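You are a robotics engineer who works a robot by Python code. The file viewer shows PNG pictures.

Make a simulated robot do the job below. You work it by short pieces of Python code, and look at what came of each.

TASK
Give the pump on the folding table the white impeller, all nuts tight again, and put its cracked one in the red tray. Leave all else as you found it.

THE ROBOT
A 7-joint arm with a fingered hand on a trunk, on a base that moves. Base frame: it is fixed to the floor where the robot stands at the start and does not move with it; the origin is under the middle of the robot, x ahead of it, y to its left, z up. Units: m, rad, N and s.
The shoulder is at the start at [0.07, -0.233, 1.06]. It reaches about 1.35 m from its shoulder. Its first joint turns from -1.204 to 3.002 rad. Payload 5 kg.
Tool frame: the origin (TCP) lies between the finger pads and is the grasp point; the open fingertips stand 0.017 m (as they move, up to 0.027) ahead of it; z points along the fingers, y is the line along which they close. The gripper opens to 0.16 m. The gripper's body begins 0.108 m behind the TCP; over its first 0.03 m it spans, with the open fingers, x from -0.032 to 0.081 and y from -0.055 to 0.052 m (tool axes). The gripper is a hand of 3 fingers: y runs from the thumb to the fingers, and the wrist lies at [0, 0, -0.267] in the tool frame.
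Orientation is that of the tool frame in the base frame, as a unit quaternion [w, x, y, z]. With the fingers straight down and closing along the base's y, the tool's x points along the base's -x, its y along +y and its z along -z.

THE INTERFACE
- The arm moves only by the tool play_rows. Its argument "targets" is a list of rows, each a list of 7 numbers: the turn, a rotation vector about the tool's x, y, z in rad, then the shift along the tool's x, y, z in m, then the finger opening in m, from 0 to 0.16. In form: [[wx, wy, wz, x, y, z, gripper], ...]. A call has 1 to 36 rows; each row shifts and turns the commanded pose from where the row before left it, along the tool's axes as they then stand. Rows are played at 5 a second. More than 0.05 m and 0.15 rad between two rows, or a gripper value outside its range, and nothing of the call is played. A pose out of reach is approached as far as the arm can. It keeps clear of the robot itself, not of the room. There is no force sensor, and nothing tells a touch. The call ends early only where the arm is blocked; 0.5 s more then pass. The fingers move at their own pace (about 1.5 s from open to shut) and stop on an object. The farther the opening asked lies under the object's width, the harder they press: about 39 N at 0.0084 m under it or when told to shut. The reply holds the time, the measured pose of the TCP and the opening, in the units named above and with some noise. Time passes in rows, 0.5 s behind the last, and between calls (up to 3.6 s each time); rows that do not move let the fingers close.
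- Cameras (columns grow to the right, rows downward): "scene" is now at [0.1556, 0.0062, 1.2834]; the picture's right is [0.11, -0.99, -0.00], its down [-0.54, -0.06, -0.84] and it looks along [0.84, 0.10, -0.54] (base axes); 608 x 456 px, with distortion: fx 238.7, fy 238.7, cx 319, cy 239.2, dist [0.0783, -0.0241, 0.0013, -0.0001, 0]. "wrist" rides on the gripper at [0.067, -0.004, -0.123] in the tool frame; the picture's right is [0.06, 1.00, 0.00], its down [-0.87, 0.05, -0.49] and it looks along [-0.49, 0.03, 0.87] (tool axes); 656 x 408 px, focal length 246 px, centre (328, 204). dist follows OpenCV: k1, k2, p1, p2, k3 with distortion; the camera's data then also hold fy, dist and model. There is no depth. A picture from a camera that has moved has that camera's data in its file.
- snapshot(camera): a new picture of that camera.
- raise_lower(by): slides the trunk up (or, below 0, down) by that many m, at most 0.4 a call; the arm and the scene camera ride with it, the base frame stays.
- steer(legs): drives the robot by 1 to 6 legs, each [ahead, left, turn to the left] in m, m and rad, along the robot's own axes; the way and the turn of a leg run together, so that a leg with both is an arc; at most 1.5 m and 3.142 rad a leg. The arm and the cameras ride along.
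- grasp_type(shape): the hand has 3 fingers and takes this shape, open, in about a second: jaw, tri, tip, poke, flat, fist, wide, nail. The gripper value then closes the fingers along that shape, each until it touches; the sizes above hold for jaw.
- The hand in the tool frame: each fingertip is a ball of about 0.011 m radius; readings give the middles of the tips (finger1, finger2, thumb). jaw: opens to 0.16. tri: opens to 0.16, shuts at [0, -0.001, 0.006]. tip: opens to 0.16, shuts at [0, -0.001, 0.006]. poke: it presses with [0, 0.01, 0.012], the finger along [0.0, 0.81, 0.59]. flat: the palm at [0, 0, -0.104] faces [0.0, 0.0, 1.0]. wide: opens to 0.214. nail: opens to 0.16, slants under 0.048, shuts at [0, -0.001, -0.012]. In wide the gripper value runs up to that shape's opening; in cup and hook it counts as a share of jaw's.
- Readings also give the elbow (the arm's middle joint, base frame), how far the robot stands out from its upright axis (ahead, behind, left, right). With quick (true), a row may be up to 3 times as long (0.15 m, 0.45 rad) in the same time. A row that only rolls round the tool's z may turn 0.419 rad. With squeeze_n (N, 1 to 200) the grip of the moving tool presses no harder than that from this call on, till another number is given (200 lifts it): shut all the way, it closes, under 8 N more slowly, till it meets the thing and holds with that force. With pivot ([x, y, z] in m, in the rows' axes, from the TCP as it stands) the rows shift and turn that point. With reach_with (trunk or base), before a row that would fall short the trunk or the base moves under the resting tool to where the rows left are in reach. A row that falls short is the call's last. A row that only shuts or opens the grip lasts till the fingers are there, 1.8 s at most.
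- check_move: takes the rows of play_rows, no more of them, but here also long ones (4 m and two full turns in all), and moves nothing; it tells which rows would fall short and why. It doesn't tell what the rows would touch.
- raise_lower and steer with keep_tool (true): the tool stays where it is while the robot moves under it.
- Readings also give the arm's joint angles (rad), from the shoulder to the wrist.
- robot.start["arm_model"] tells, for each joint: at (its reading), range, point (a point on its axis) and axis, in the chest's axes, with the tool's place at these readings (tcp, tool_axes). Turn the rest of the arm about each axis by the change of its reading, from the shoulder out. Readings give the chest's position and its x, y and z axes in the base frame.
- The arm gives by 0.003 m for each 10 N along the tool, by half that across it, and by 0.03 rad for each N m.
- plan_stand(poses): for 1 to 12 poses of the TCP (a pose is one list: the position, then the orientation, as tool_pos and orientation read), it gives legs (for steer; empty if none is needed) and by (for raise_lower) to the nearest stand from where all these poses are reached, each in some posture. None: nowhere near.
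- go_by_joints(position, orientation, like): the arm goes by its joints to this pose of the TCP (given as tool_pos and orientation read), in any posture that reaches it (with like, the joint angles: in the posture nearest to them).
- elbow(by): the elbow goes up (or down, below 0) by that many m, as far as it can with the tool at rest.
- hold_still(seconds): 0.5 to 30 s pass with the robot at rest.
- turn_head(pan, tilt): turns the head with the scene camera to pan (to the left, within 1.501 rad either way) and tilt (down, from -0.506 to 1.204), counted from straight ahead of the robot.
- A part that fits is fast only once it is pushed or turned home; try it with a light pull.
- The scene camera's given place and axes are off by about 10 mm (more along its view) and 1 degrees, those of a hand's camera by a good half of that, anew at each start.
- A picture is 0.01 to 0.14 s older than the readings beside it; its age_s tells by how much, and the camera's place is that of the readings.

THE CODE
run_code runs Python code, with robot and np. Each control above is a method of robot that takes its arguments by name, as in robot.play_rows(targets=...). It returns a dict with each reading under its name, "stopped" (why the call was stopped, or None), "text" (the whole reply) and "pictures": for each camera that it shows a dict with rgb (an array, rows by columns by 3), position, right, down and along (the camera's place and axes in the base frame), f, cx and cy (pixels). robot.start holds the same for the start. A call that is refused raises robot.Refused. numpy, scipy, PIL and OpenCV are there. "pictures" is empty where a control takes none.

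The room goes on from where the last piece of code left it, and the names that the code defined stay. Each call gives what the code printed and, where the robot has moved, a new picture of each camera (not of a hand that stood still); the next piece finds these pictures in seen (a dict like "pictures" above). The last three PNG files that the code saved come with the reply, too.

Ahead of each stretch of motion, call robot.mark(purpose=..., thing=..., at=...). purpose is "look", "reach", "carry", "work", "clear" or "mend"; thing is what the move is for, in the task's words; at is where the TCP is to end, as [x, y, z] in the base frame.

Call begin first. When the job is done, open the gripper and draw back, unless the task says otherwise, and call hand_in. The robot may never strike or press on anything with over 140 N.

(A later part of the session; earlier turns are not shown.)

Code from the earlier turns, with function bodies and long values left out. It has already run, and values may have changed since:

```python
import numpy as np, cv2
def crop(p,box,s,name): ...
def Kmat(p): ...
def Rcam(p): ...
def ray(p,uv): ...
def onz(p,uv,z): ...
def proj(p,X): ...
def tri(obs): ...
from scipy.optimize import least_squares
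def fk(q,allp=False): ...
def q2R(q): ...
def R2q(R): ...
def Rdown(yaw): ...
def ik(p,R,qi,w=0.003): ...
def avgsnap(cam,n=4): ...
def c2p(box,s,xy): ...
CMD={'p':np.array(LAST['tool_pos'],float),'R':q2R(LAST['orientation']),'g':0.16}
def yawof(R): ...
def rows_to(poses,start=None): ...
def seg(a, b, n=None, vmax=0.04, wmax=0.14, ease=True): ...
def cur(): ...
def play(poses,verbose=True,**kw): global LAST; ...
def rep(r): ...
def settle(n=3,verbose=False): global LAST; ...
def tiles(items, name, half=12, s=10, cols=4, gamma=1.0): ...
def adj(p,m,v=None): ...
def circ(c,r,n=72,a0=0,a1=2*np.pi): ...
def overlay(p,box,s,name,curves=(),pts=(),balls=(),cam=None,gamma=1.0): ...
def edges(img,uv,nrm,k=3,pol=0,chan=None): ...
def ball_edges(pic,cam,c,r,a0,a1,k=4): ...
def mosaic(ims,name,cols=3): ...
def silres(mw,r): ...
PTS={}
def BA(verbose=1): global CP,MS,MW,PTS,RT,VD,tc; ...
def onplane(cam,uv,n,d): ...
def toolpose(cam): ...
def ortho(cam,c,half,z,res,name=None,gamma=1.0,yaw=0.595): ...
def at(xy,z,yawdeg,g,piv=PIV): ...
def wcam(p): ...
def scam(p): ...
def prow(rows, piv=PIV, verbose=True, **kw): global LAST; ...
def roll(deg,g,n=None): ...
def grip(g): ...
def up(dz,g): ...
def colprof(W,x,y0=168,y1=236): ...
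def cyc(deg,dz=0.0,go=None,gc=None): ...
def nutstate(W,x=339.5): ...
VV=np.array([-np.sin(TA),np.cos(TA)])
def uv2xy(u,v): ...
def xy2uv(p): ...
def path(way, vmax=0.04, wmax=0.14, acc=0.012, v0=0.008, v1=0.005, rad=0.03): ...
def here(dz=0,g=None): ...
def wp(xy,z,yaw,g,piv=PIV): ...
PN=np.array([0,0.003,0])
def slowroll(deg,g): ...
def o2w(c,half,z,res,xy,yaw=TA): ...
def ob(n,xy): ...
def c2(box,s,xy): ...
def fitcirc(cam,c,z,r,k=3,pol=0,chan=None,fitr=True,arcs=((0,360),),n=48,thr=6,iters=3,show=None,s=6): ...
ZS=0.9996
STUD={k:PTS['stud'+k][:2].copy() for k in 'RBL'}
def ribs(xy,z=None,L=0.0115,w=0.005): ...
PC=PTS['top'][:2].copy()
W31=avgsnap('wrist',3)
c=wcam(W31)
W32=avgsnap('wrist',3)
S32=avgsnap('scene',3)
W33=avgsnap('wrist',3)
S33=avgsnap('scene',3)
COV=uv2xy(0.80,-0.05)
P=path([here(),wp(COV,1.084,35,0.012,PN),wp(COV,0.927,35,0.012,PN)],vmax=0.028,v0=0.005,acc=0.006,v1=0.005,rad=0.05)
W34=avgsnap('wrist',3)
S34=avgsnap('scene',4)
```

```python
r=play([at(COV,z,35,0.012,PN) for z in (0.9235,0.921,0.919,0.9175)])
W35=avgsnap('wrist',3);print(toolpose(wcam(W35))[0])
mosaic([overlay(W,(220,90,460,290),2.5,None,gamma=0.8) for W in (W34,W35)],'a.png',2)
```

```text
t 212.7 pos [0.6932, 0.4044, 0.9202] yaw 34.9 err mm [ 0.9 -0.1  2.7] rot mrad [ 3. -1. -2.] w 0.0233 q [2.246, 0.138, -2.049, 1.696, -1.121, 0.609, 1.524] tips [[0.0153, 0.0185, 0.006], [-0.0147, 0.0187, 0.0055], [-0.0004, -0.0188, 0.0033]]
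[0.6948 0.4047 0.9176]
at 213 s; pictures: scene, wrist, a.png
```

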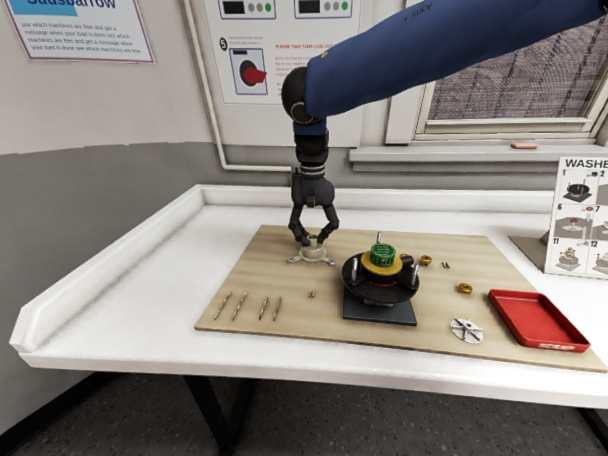

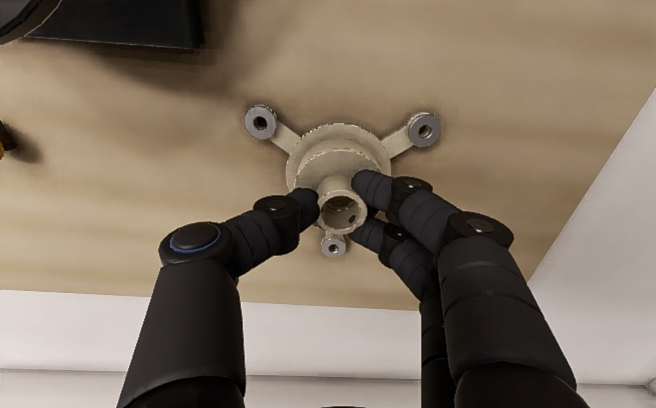

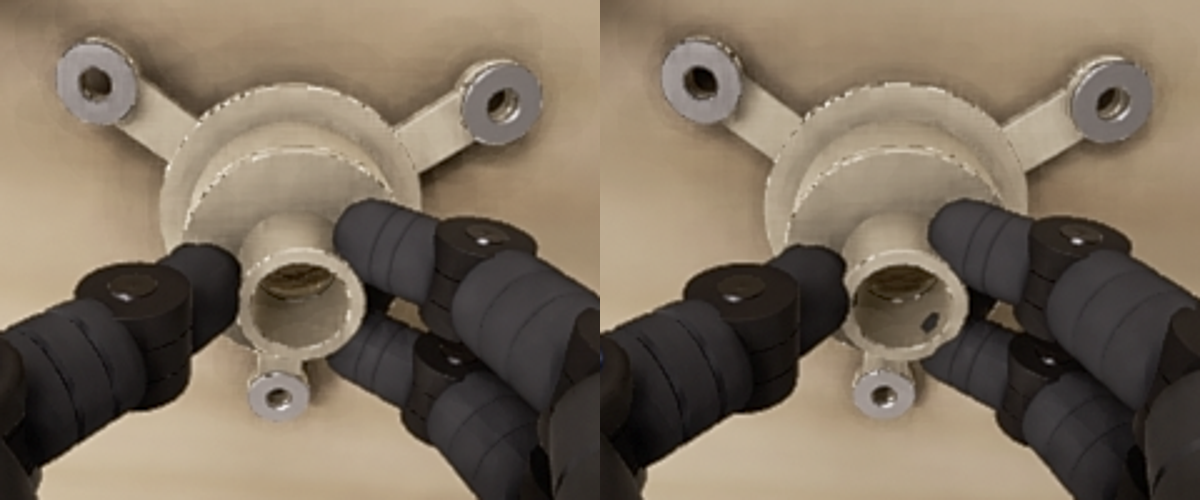

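```python
robot.mark(purpose='clear',thing='pump cover',at=[*map(float,COV),0.92])
r=prow(up(0.0012,0.012)+grip(0.044))
W36=avgsnap('wrist',3)
robot.mark(purpose='reach',thing='green strainer',at=[*map(float,PC),1.0])
P=path([here(),(CMD['p']+[0,0,0.035],35,0.046),wp(COV,1.055,33,0.055,PN),wp(PC,1.055,29,0.066,PN),wp(PC,1.035,29,0.066,PN)],v0=0.012,acc=0.012,v1=0.008,rad=0.04)
print(len(P),[np.r_[xy2uv(p[0]),p[0][2]].round(3).tolist() for p in P])
r=play(P)
W37=avgsnap('wrist',4);c=wcam(W37);print(toolpose(c)[0])
overlay(W37,(240,100,440,270),5.5,'b.png',[circ([*STUD[k],ZS],0.0033,20) for k in 'RLB'],cam=c,gamma=0.8)
mosaic([overlay(W,(220,90,460,290),2.5,None,gamma=0.8) for W in (W35,W36)],'a.png',2)
```

```text
t 214.1 pos [0.6922, 0.4055, 0.9189] yaw 34.8 err mm [-0.1  1.   0.2] rot mrad [-3. -5. -3.] w 0.0446 q [2.246, 0.134, -2.049, 1.695, -1.122, 0.611, 1.524] tips [[0.0153, 0.0323, 0.0062], [-0.0147, 0.0309, 0.0068], [0.0004, -0.0326, 0.0039]]
12 [[0.8, -0.053, 0.93], [0.8, -0.053, 0.954], [0.8, -0.053, 0.989], [0.799, -0.054, 1.028], [0.781, -0.074, 1.054], [0.755, -0.103, 1.055], [0.729, -0.132, 1.055], [0.703, -0.162, 1.055], [0.677, -0.191, 1.055], [0.657, -0.214, 1.053], [0.647, -0.225, 1.043], [0.647, -0.225, 1.035]]
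t 217.1 pos [0.6625, 0.1756, 1.0358] yaw 29.0 err mm [ 0.4 -0.9  0.8] rot mrad [-2. -7. -1.] w 0.0649 q [2.487, 0.499, -1.953, 2.112, -1.239, 0.716, 1.669] tips [[0.0153, 0.0438, 0.0061], [-0.0152, 0.0433, 0.0054], [0.0, -0.0448, 0.0045]]
[0.6633 0.1765 1.0342]
at 217 s; pictures: scene, wrist, b.png, a.png
```

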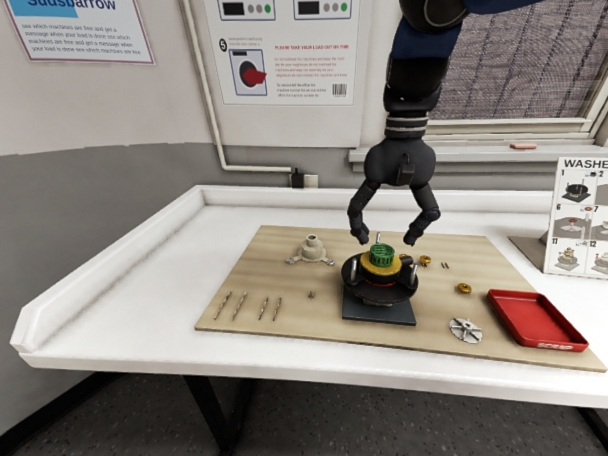

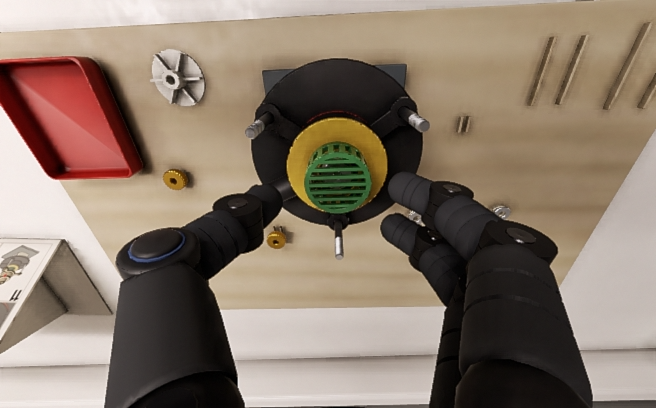

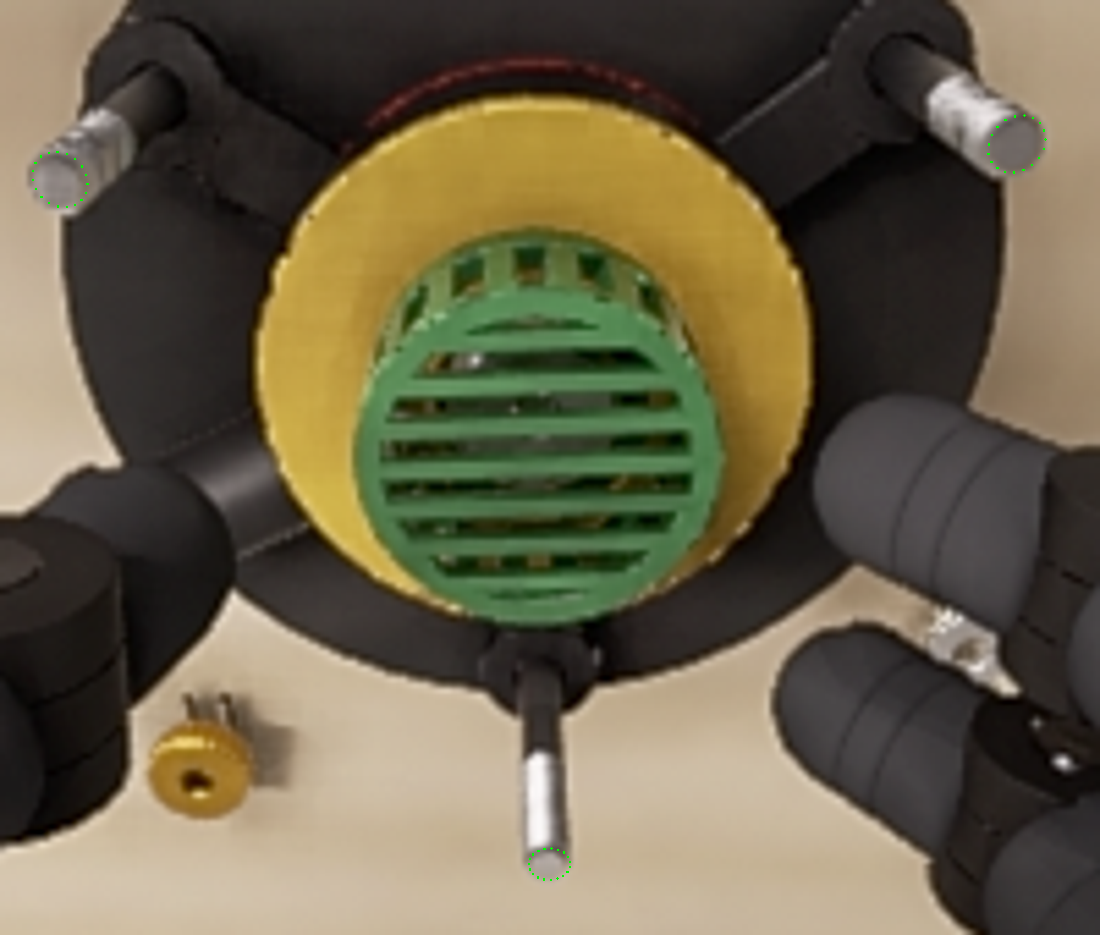

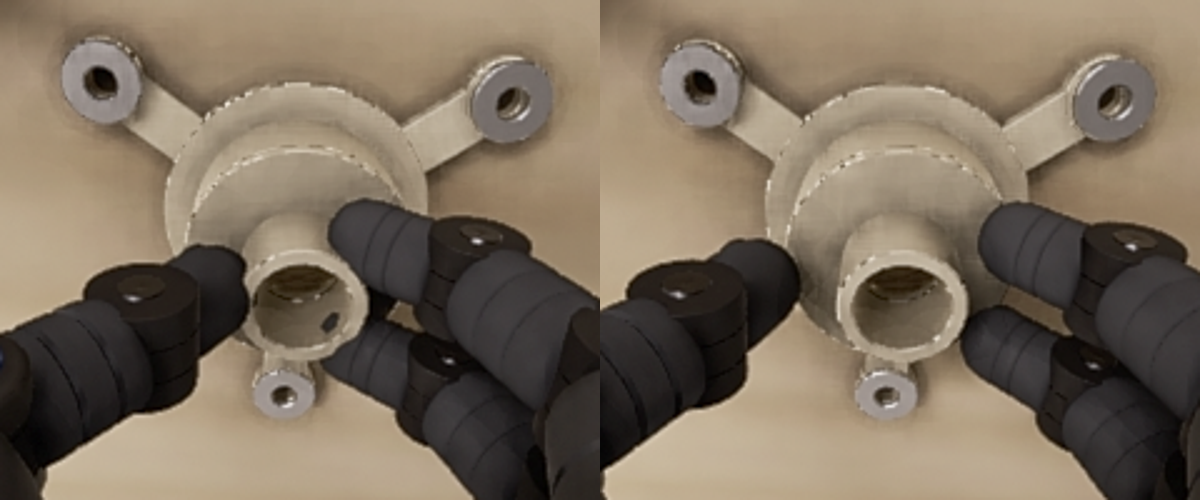

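```python
def locate(pic,pts,uvs,sp=0.0012,sr=0.002,su=0.35):
    def f(v):
        c=adj(pic,MW,v);return np.r_[((proj(c,pts)-uvs)/su).ravel(),v[:3]/sp,v[3:]/sr]
    s=least_squares(f,np.zeros(6),x_scale=0.001,loss='soft_l1',f_scale=2);c=adj(pic,MW,s.x)
    return c,s.x,(proj(c,pts)-uvs)
def locstuds(pic,keys='RLB',show=None,k=2.5):
    c=wcam(pic);pts=[];uvs=[]
    for kk in keys:
        o=fitcirc(c,STUD[kk],ZS,0.0035,k=k,fitr=False,n=24,thr=4,show=show);pts.append(np.r_[STUD[kk],ZS]);uvs.append(proj(c,np.r_[o[0],ZS])[0])
    c,v,e=locate(pic,np.array(pts),np.array(uvs));print('loc',(v*1e3).round(1),e.round(1).tolist(),'tool',toolpose(c)[0]);return c
def coax(cam,c0,z0,r0,C=None,**kw):
    # a circle found on plane z0, moved along the rays till it is on the pump axis
    C=PC if C is None else C
    c,r,n,res=fitcirc(cam,c0,z0,r0,**kw);o=cam['position'];d=c-o[:2];t=((C-o[:2])@d)/(d@d)
    return 'z %.4f r %.4f side %.4f n %d res %.5f'%(o[2]+t*(z0-o[2]),r*t,np.cross(np.r_[d/np.linalg.norm(d),0],np.r_[o[:2]+t*d-C,0])[2],n,res)
b=(240,100)
c37,v,e=locate(W37,np.array([PTS['studR'],PTS['studL'],PTS['studB']]),np.array([c2p(b,5.5,x) for x in[(59,183),(1016,146),(547,864)]]));print(v,e,toolpose(c37)[0])
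sh=[]
print(coax(c37,PC,0.998,0.0235,k=4,arcs=((-90,160),),show=sh))
print(coax(c37,PC,0.971,0.040,k=4,arcs=((80,340),),show=sh))
print(coax(c37,PC,0.971,0.0235,k=3,arcs=((150,270),),fitr=False,show=sh))
mosaic(sh,'a.png',2)
S37=avgsnap('scene',4);cs=scam(S37)
overlay(S37,(340,220,430,310),11,'b.png',[circ([*PC,0.998],0.0235),circ([*PC,0.971],0.0235),circ([*PC,0.971],0.04),circ([*PC,0.967],0.04),circ([*PC,0.936],0.04)],cam=cs)
```

```text
[-0.0003 -0.      0.0001  0.0003 -0.0002  0.0001] [[-0.0092 -0.2159]
 [-0.1659  0.0694]
 [ 0.2564  0.1676]] [0.663  0.1765 1.0343]
z 0.9995 r 0.0246 side -0.0005 n 33 res 0.00018
z 0.9703 r 0.0423 side -0.0005 n 34 res 0.00015
z 0.9678 r 0.0239 side -0.0003 n 16 res 0.00022
at 217 s; pictures: a.png, b.png
```

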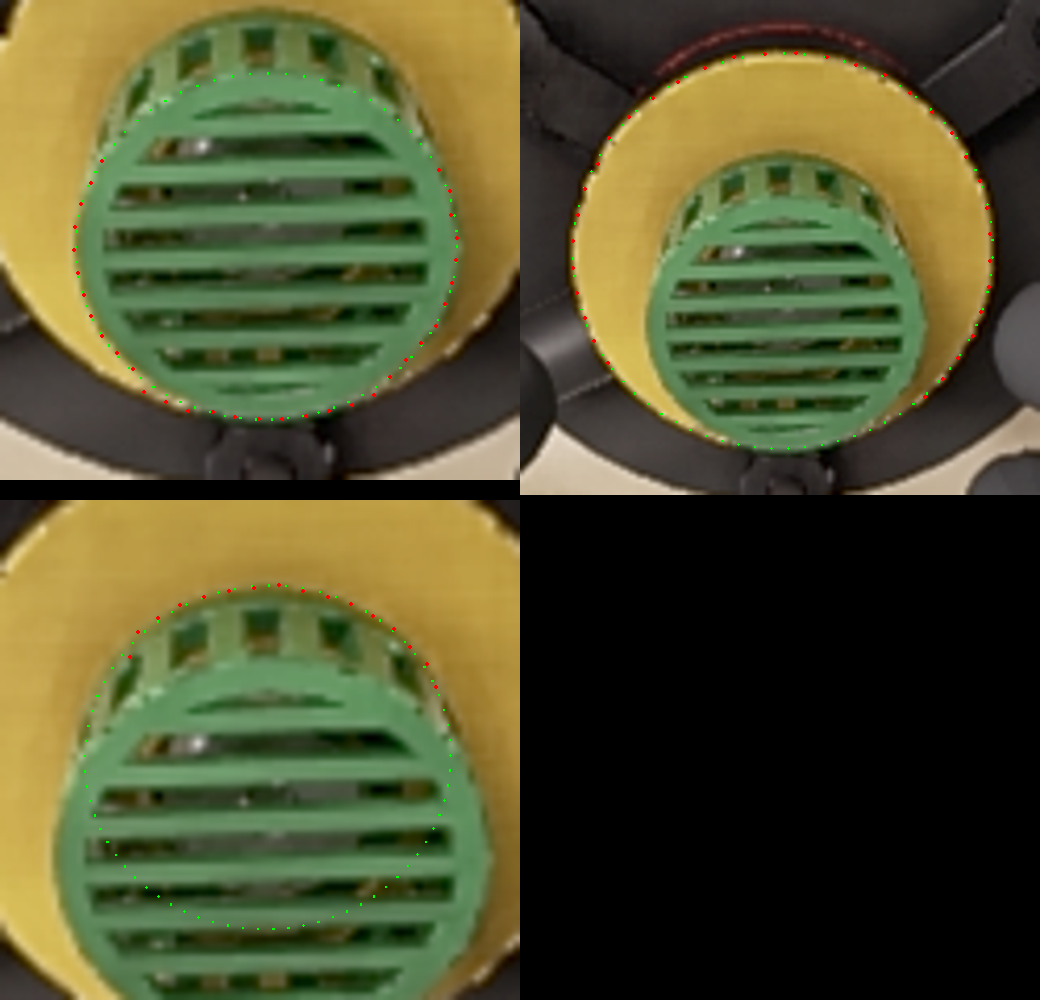

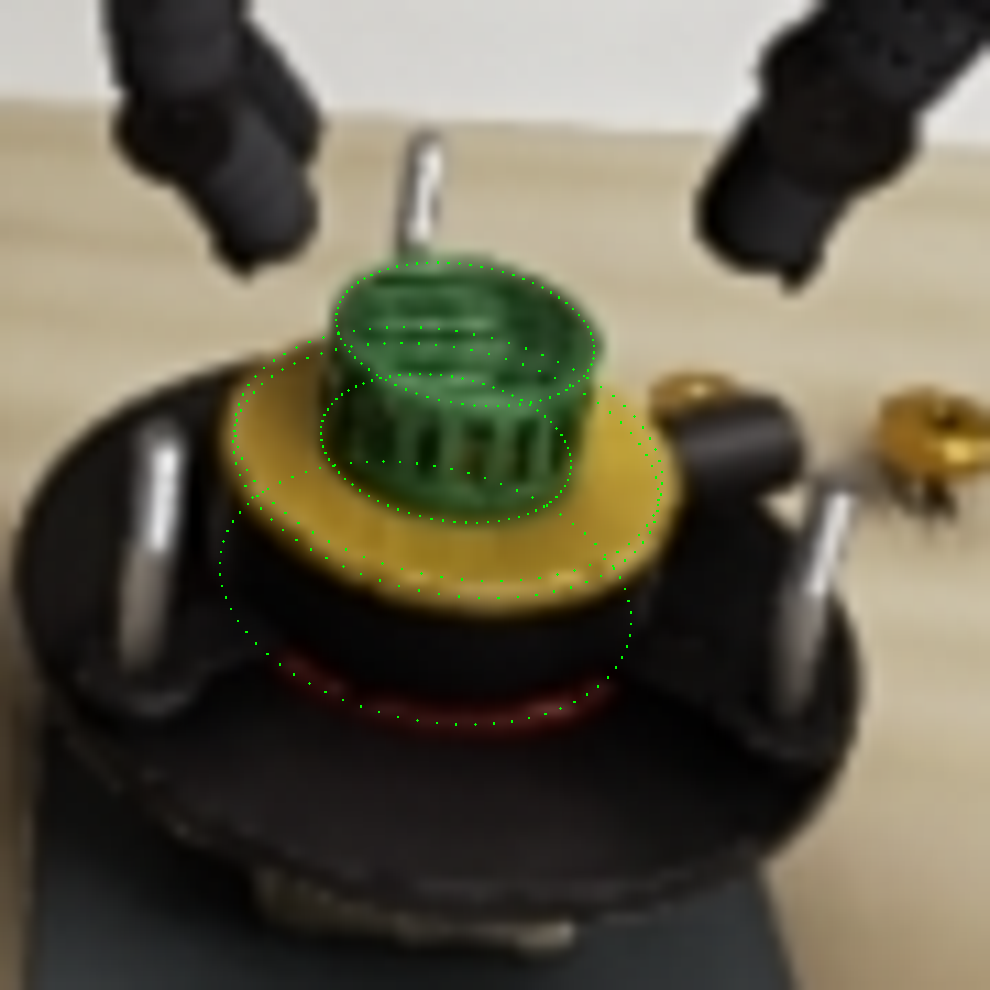

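```python
PS=np.array([0,0.0015,0])
r=play([at(PC,z,29,g,PS) for z,g in ((1.023,0.066),(1.008,0.064),(1.0,0.06),(0.998,0.056),(0.998,0.034))],squeeze_n=8)
W38=avgsnap('wrist',3);print(toolpose(wcam(W38))[0])
STR=uv2xy(0.70,0.06)
robot.mark(purpose='carry',thing='green strainer',at=[*map(float,STR),0.888])
r=play([at(PC,z,29,0.034,PS) for z in (1.001,1.006,1.013,1.022,1.032,1.040,1.045)])
W39=avgsnap('wrist',3);S39=avgsnap('scene',3)
mosaic([overlay(W,(240,110,440,290),3,None,gamma=0.8) for W in (W38,W39)],'a.png',2)
crop(S39,(330,200,440,315),9,'b.png')
```

```text
t 219.5 pos [0.6623, 0.1787, 0.9981] yaw 29.1 err mm [0.9 0.9 0.1] rot mrad [-2. -7.  1.] w 0.0435 q [2.442, 0.501, -1.963, 2.147, -1.208, 0.654, 1.705] tips [[0.0156, 0.0317, 0.0063], [-0.0155, 0.0316, 0.0061], [-0.0004, -0.0315, 0.0038]]
[0.6625 0.1782 0.9974]
t 221.3 pos [0.6615, 0.178, 1.0449] yaw 29.1 err mm [ 0.1  0.2 -0.1] rot mrad [-2. -7.  1.] w 0.0417 q [2.501, 0.496, -1.95, 2.1, -1.25, 0.737, 1.655] tips [[0.0156, 0.0317, 0.0063], [-0.0152, 0.0305, 0.007], [-0.0004, -0.0315, 0.0038]]
at 221 s; pictures: scene, wrist, a.png, b.png
```

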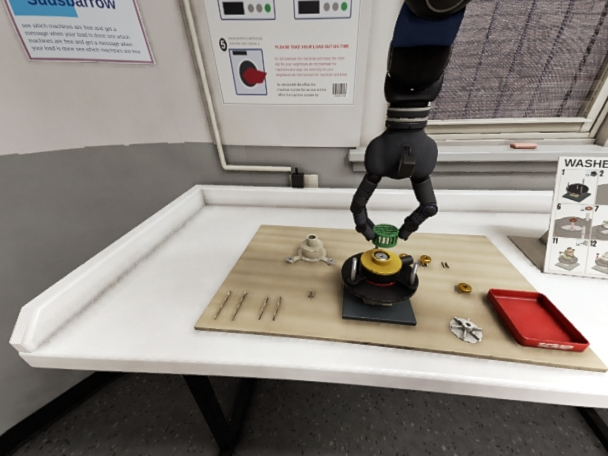

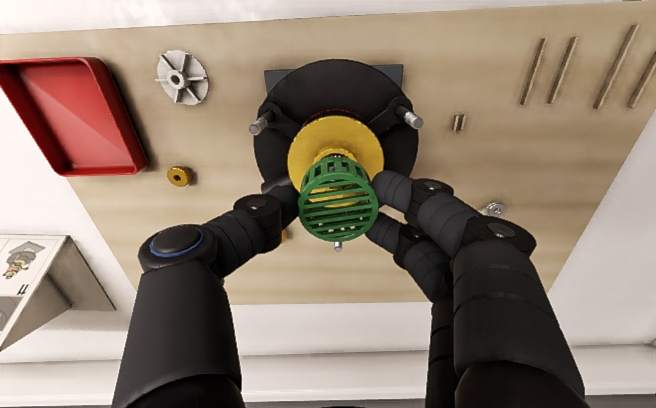

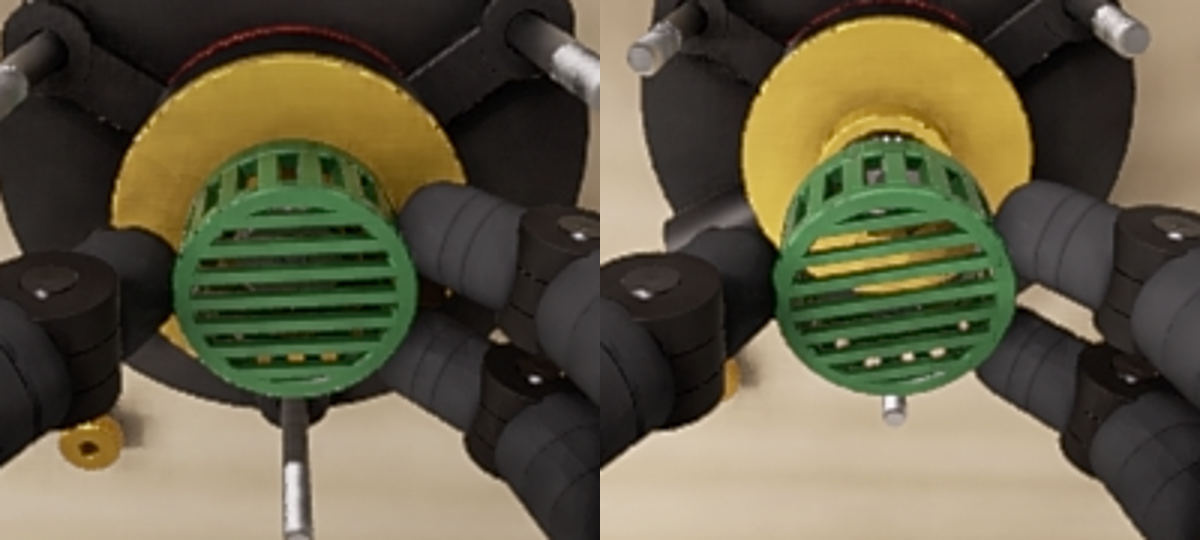

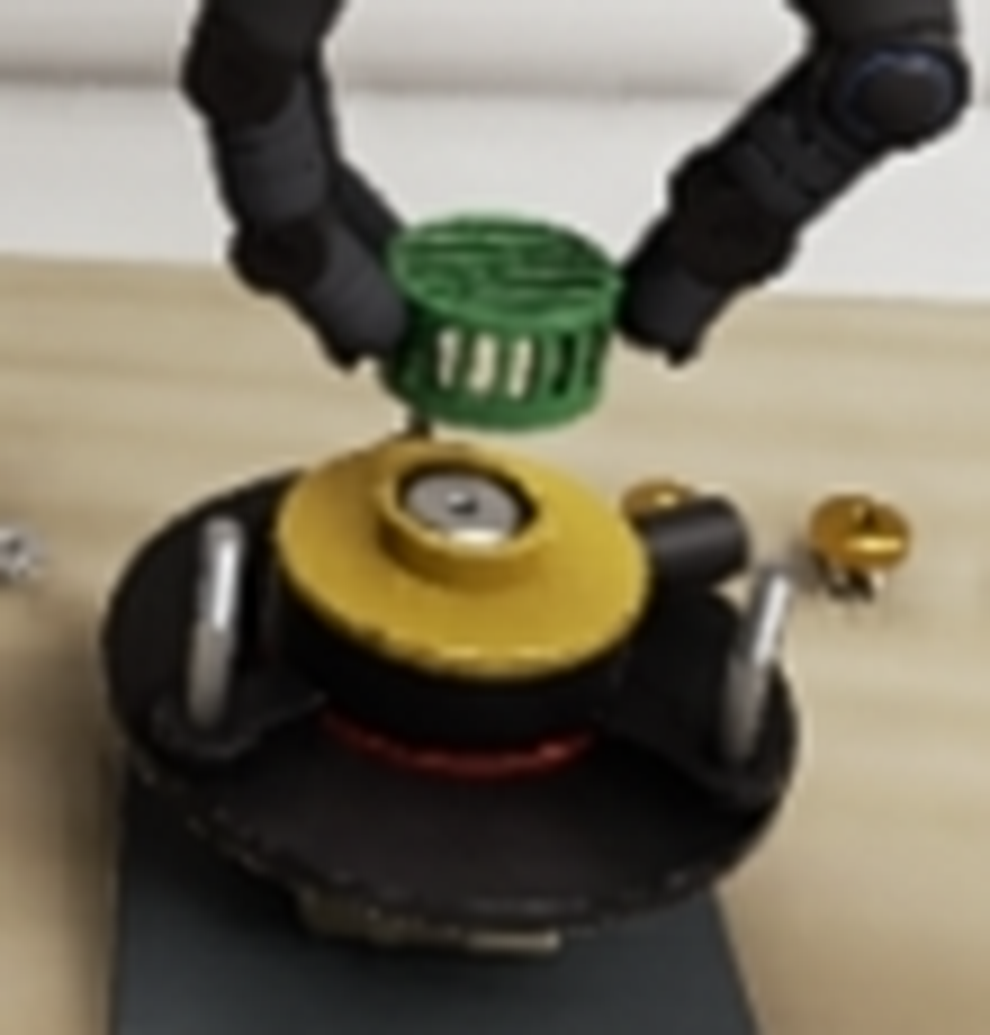

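```python
P=path([here(),wp(STR,1.045,33,0.034,PS),wp(STR,0.8875,33,0.034,PS)],vmax=0.038,v0=0.008,acc=0.008,v1=0.002,rad=0.06)
print(len(P),[np.r_[xy2uv(p[0]),p[0][2]].round(3).tolist() for p in P])
r=play(P)
W40=avgsnap('wrist',2)
mosaic([overlay(W,(240,110,440,290),3,None,gamma=0.8) for W in (W39,W40)],'a.png',2)
S40=avgsnap('scene',4);crop(S40,(340,220,430,310),11,'b.png')
```

```text
16 [[0.649, -0.216, 1.045], [0.652, -0.201, 1.045], [0.656, -0.178, 1.045], [0.662, -0.147, 1.045], [0.668, -0.111, 1.045], [0.675, -0.075, 1.045], [0.682, -0.039, 1.045], [0.689, -0.003, 1.045], [0.695, 0.032, 1.038], [0.699, 0.055, 1.011], [0.7, 0.059, 0.975], [0.7, 0.059, 0.942], [0.7, 0.059, 0.917], [0.7, 0.059, 0.899], [0.7, 0.059, 0.889], [0.7, 0.059, 0.888]]
t 224.6 pos [0.5476, 0.4417, 0.8896] yaw 32.6 err mm [0.7 0.9 2.1] rot mrad [-0. -6. -6.] w 0.0414 q [2.215, -0.002, -1.93, 1.777, -1.089, 0.552, 1.822] tips [[0.0152, 0.0309, 0.0066], [-0.0152, 0.0305, 0.007], [-0.0004, -0.0315, 0.0038]]
at 225 s; pictures: scene, wrist, a.png, b.png
```

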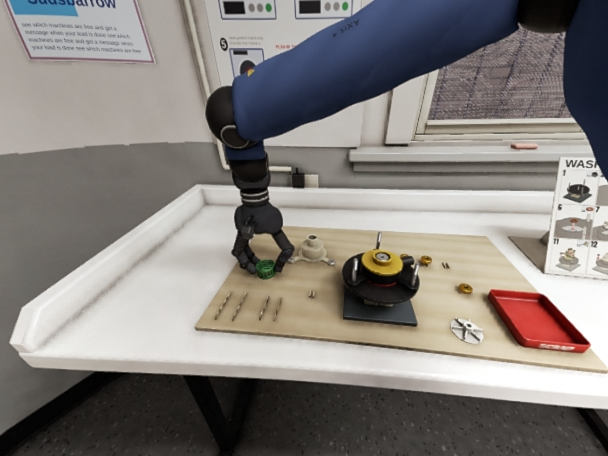

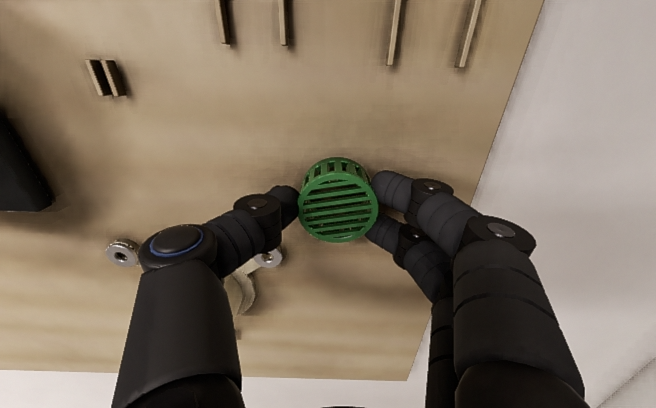

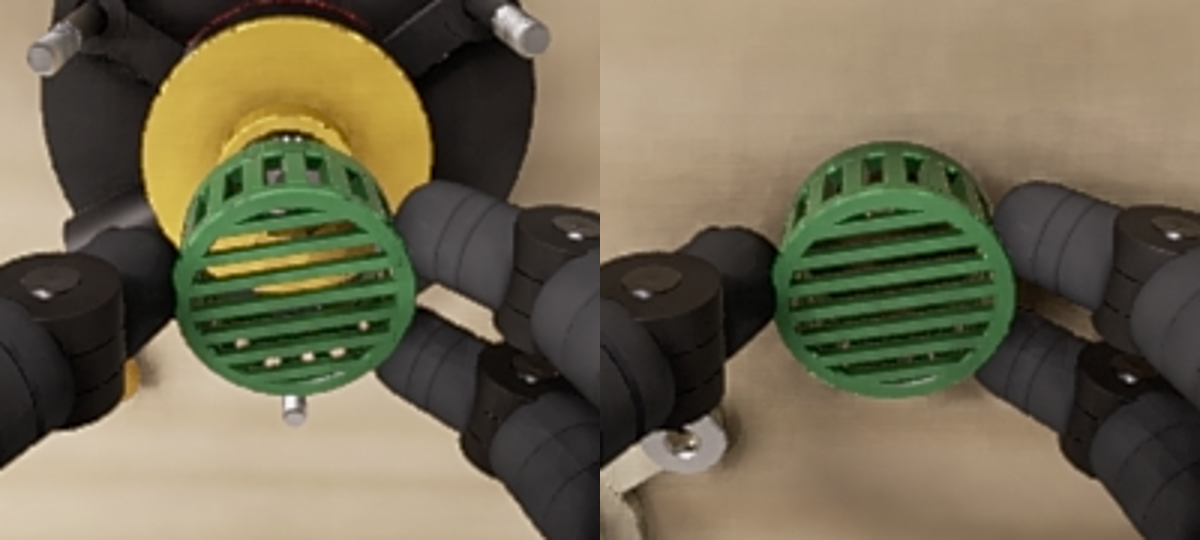

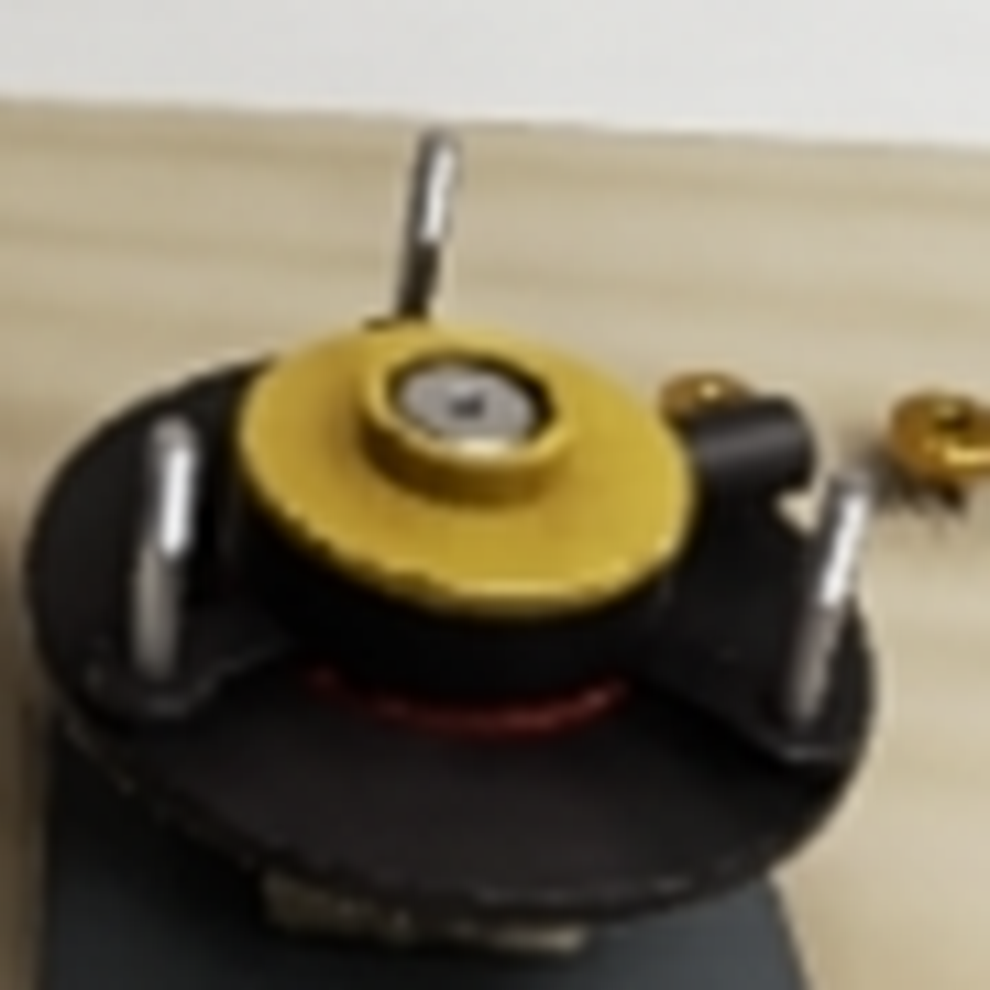

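```python
robot.mark(purpose='clear',thing='green strainer',at=[*map(float,STR),0.889])
r=prow(up(0.001,0.034)+grip(0.06))
W41=avgsnap('wrist',3)
robot.mark(purpose='reach',thing='yellow plate',at=[*map(float,PC),0.99])
P=path([here(),wp(STR,1.04,33,0.06,PS),wp(PC,1.04,29,0.054,PS),wp(PC,1.022,29,0.054,PS)],v0=0.012,acc=0.012,v1=0.008,rad=0.04)
print(len(P),[np.r_[xy2uv(p[0]),p[0][2]].round(3).tolist() for p in P])
r=play(P)
W42=avgsnap('wrist',4);c=wcam(W42);print(toolpose(c)[0])
overlay(W42,(235,105,445,285),5.3,'b.png',[circ([*STUD[k],ZS],0.0033,20) for k in 'RLB'],cam=c,gamma=0.8)
mosaic([overlay(W,(240,110,440,290),3,None,gamma=0.8) for W in (W40,W41)],'a.png',2)
```

```text
t 225.9 pos [0.5477, 0.4417, 0.8878] yaw 32.6 err mm [ 0.8  0.9 -0.7] rot mrad [-2. -9. -6.] w 0.0599 q [2.215, -0.002, -1.93, 1.777, -1.089, 0.552, 1.82] tips [[0.0146, 0.0395, 0.0059], [-0.015, 0.0402, 0.0069], [-0.0004, -0.0422, 0.0052]]
14 [[0.7, 0.059, 0.9], [0.7, 0.059, 0.923], [0.7, 0.059, 0.958], [0.7, 0.059, 0.996], [0.698, 0.047, 1.032], [0.691, 0.011, 1.04], [0.684, -0.027, 1.04], [0.677, -0.065, 1.04], [0.67, -0.103, 1.04], [0.663, -0.141, 1.04], [0.656, -0.178, 1.04], [0.65, -0.209, 1.039], [0.647, -0.223, 1.03], [0.647, -0.223, 1.022]]
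t 229.0 pos [0.6621, 0.179, 1.0208] yaw 29.0 err mm [ 0.7  1.2 -1.2] rot mrad [-1. -2. -1.] w 0.054 q [2.471, 0.499, -1.957, 2.126, -1.225, 0.698, 1.684] tips [[0.014, 0.038, 0.0059], [-0.0148, 0.0382, 0.0056], [-0.0002, -0.0385, 0.0052]]
[0.6627 0.1786 1.0204]
at 229 s; pictures: scene, wrist, b.png, a.png
```

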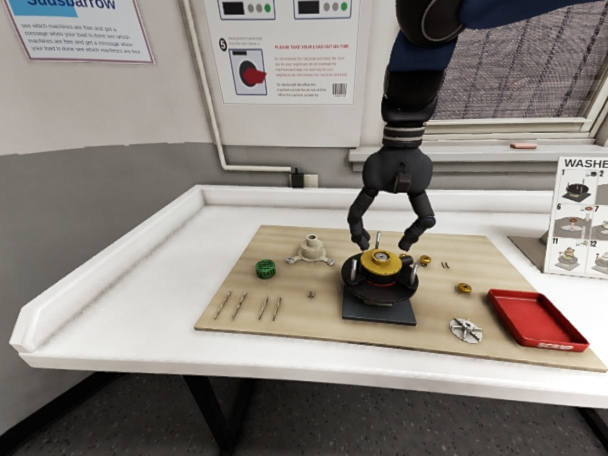

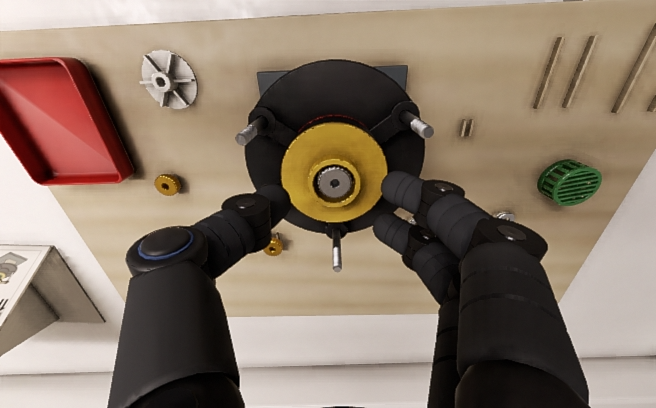

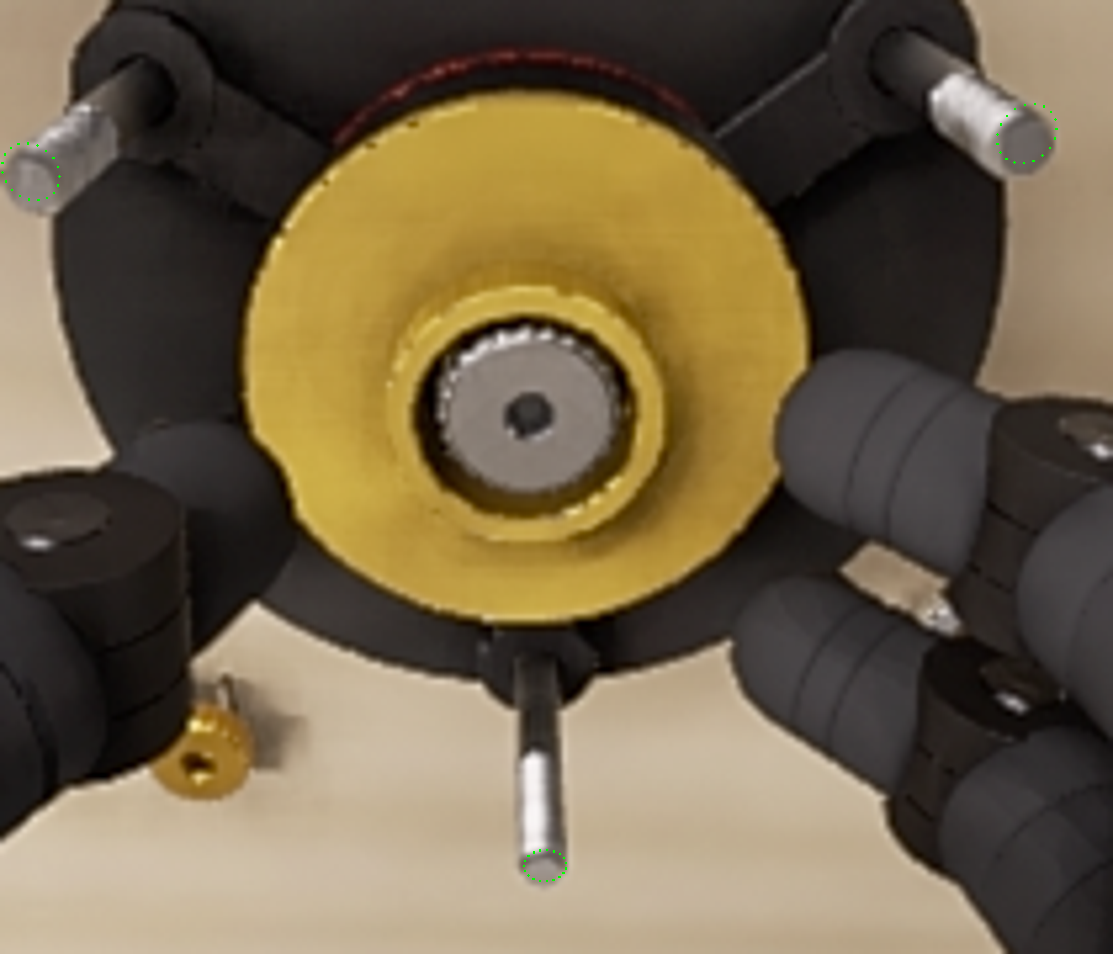

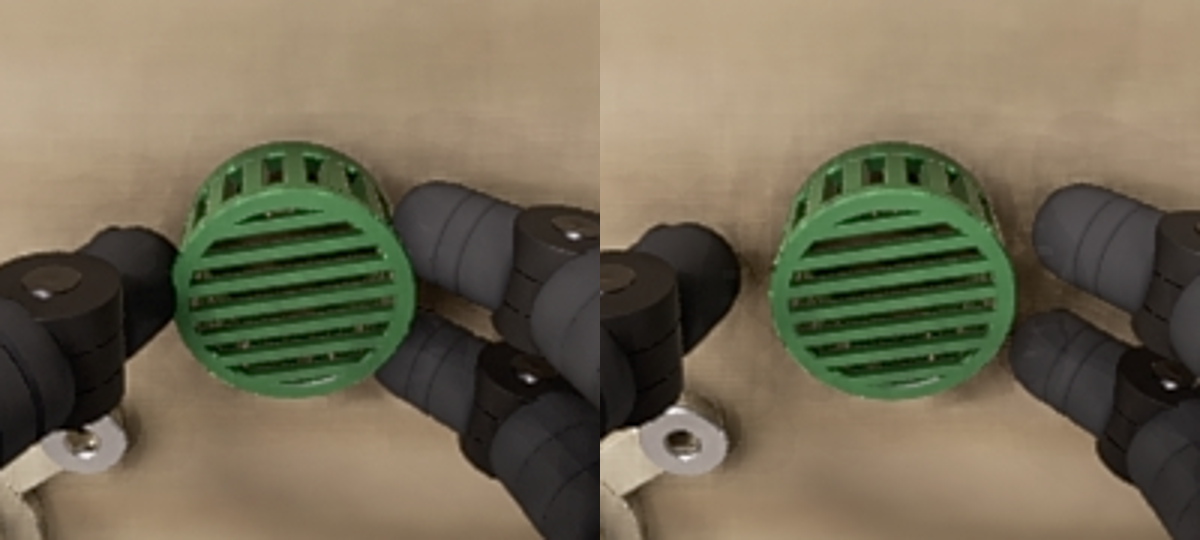

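```python
b=(235,105)
c42,v,e=locate(W42,np.array([PTS['studR'],PTS['studL'],PTS['studB']]),np.array([c2p(b,5.3,x) for x in[(37,182),(1022,141),(541,869)]]));print(v,e,toolpose(c42)[0])
sh=[]
print('plate',coax(c42,PC,0.9703,0.042,k=3,arcs=((-30,80),(140,290)),show=sh))
print('collar in',coax(c42,PC,0.981,0.0157,k=3,pol=1,show=sh))
print('collar out',coax(c42,PC,0.981,0.0195,k=2,show=sh,thr=3))
print('nut top',coax(c42,PC,0.980,0.0125,k=2,pol=-1,arcs=((-80,140),),show=sh))
print('nut bore',coax(c42,PC,0.980,0.0033,k=2,pol=1,n=20,show=sh))
mosaic(sh,'a.png',3)
cs=scam(S40)
overlay(S40,(355,240,415,285),17,'b.png',[circ([*PC,0.981],0.0157),circ([*PC,0.981],0.0195),circ([*PC,0.9705],0.0195),circ([*PC,0.9705],0.042),circ([*PC,0.9665],0.042)]+[circ([*STUD[k],ZS],0.0033,20) for k in 'RL'],cam=cs)
```

```text
[-0.0009 -0.0006  0.0009 -0.0004  0.0008  0.0001] [[-0.4344 -0.2571]
 [-0.0024  0.4062]
 [ 0.7091 -0.1998]] [0.6617 0.178  1.0212]
plate z 0.9715 r 0.0422 side -0.0010 n 34 res 0.00012
collar in z 0.9839 r 0.0159 side -0.0011 n 48 res 0.00011
collar out z 0.9838 r 0.0198 side -0.0011 n 48 res 0.00017
nut top z 0.9811 r 0.0124 side -0.0010 n 29 res 0.00008
nut bore z 0.9816 r 0.0034 side -0.0005 n 20 res 0.00009
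at 229 s; pictures: a.png, b.png
```

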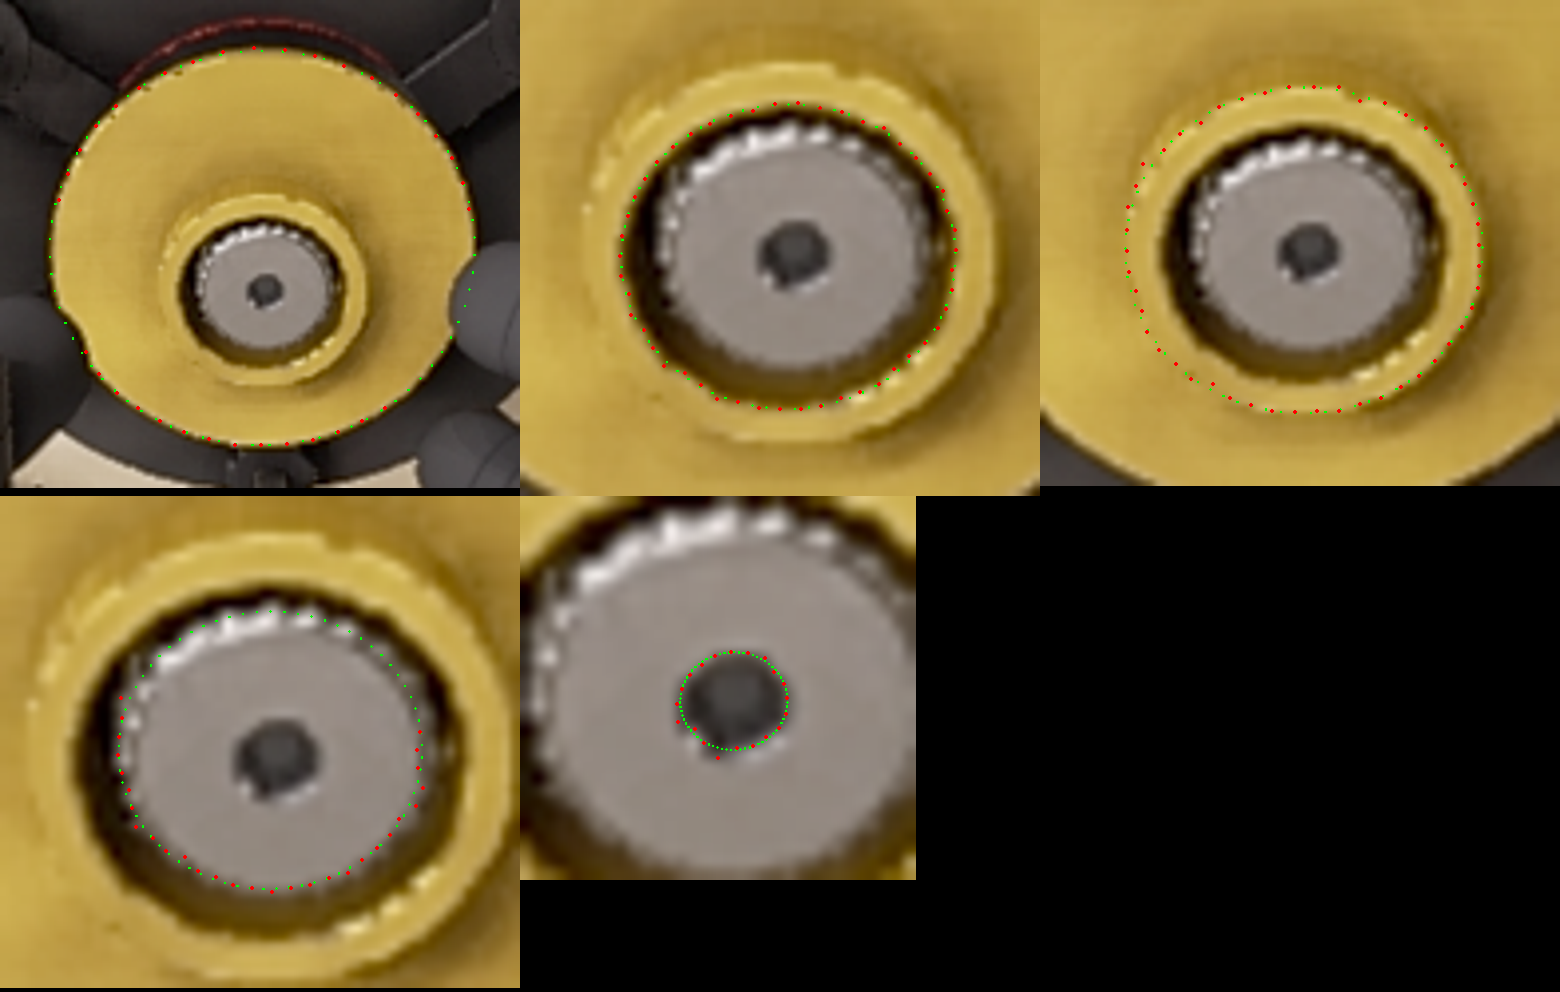

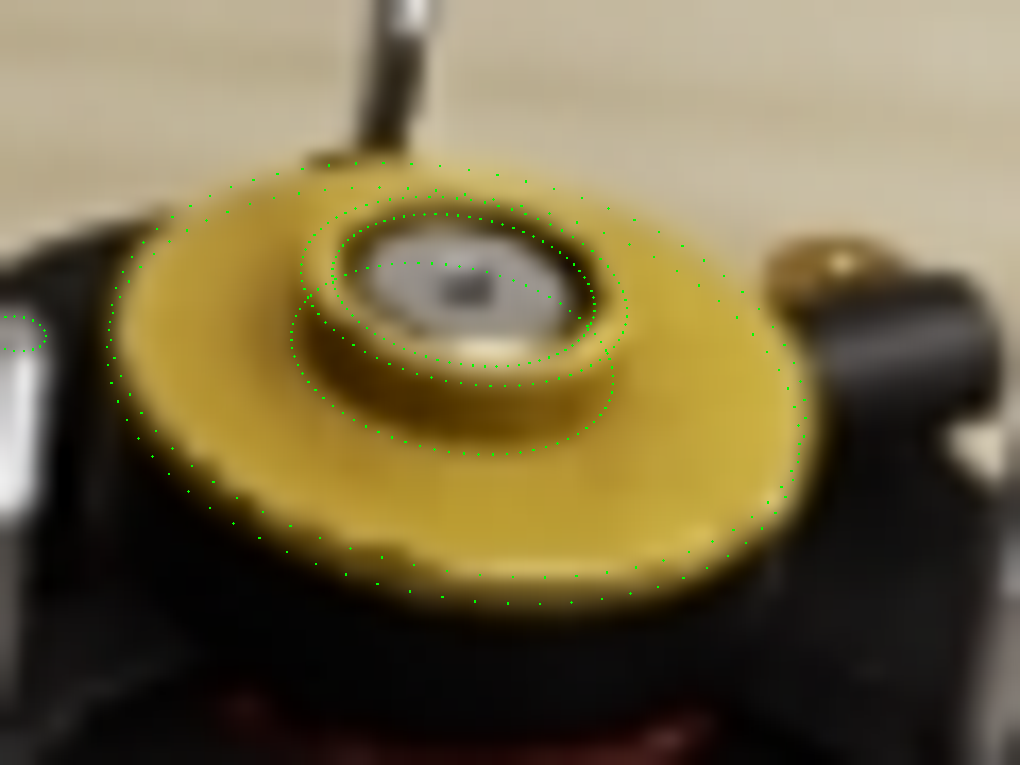

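```python
St=np.array([STUD[k] for k in 'RBL']);s=least_squares(lambda x:np.linalg.norm(St-x[:2],axis=1)-x[2],[0.66,0.18,0.07]);print(s.x,PC)
PC=PC-0.0006*VV
PY=np.array([0,0.002,0])
r=play([at(PC,z,29,g,PY) for z,g in ((1.012,0.054),(1.0,0.05),(0.993,0.047),(0.9905,0.045))])
W43=avgsnap('wrist',2);print(toolpose(wcam(W43))[0])
r=prow(grip(0.022),squeeze_n=8)
W44=avgsnap('wrist',2);print(toolpose(wcam(W44))[0])
robot.mark(purpose='carry',thing='yellow plate',at=[*map(float,uv2xy(0.59,0.107)),0.892])
r=play([at(PC,z,29,0.022,PY) for z in (0.993,0.997,1.002,1.007)])
W45=avgsnap('wrist',2);S45=avgsnap('scene',3)
mosaic([overlay(W,(250,120,430,280),3,None,gamma=0.8) for W in (W43,W44,W45)]+[overlay(S45,(345,215,425,286),6.75,None)],'a.png',2)
```

```text
[0.6609 0.179  0.0699] [0.6607 0.1791]
t 230.3 pos [0.6617, 0.1773, 0.9896] yaw 29.0 err mm [-0.3  0.4 -0.9] rot mrad [-1. -2. -1.] w 0.0436 q [2.438, 0.501, -1.97, 2.155, -1.196, 0.646, 1.714] tips [[0.0145, 0.0323, 0.0061], [-0.0145, 0.0325, 0.0058], [0.0002, -0.0317, 0.0044]]
[0.6616 0.1774 0.9899]
t 231.5 pos [0.6618, 0.1775, 0.9896] yaw 28.9 err mm [-0.2  0.6 -0.9] rot mrad [-3. -3. -3.] w 0.0303 q [2.438, 0.501, -1.97, 2.155, -1.196, 0.644, 1.714] tips [[0.0151, 0.0246, 0.0061], [-0.015, 0.0247, 0.0074], [0.0009, -0.0286, 0.0053]]
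[0.6617 0.1775 0.9899]
t 232.8 pos [0.6619, 0.1767, 1.0074] yaw 28.9 err mm [-0.1 -0.2  0.4] rot mrad [-3. -3. -3.] w 0.0298 q [2.454, 0.503, -1.962, 2.14, -1.213, 0.672, 1.698] tips [[0.0151, 0.0246, 0.0061], [-0.0147, 0.0249, 0.006], [0.0009, -0.0286, 0.0053]]
at 233 s; pictures: scene, wrist, a.png
```

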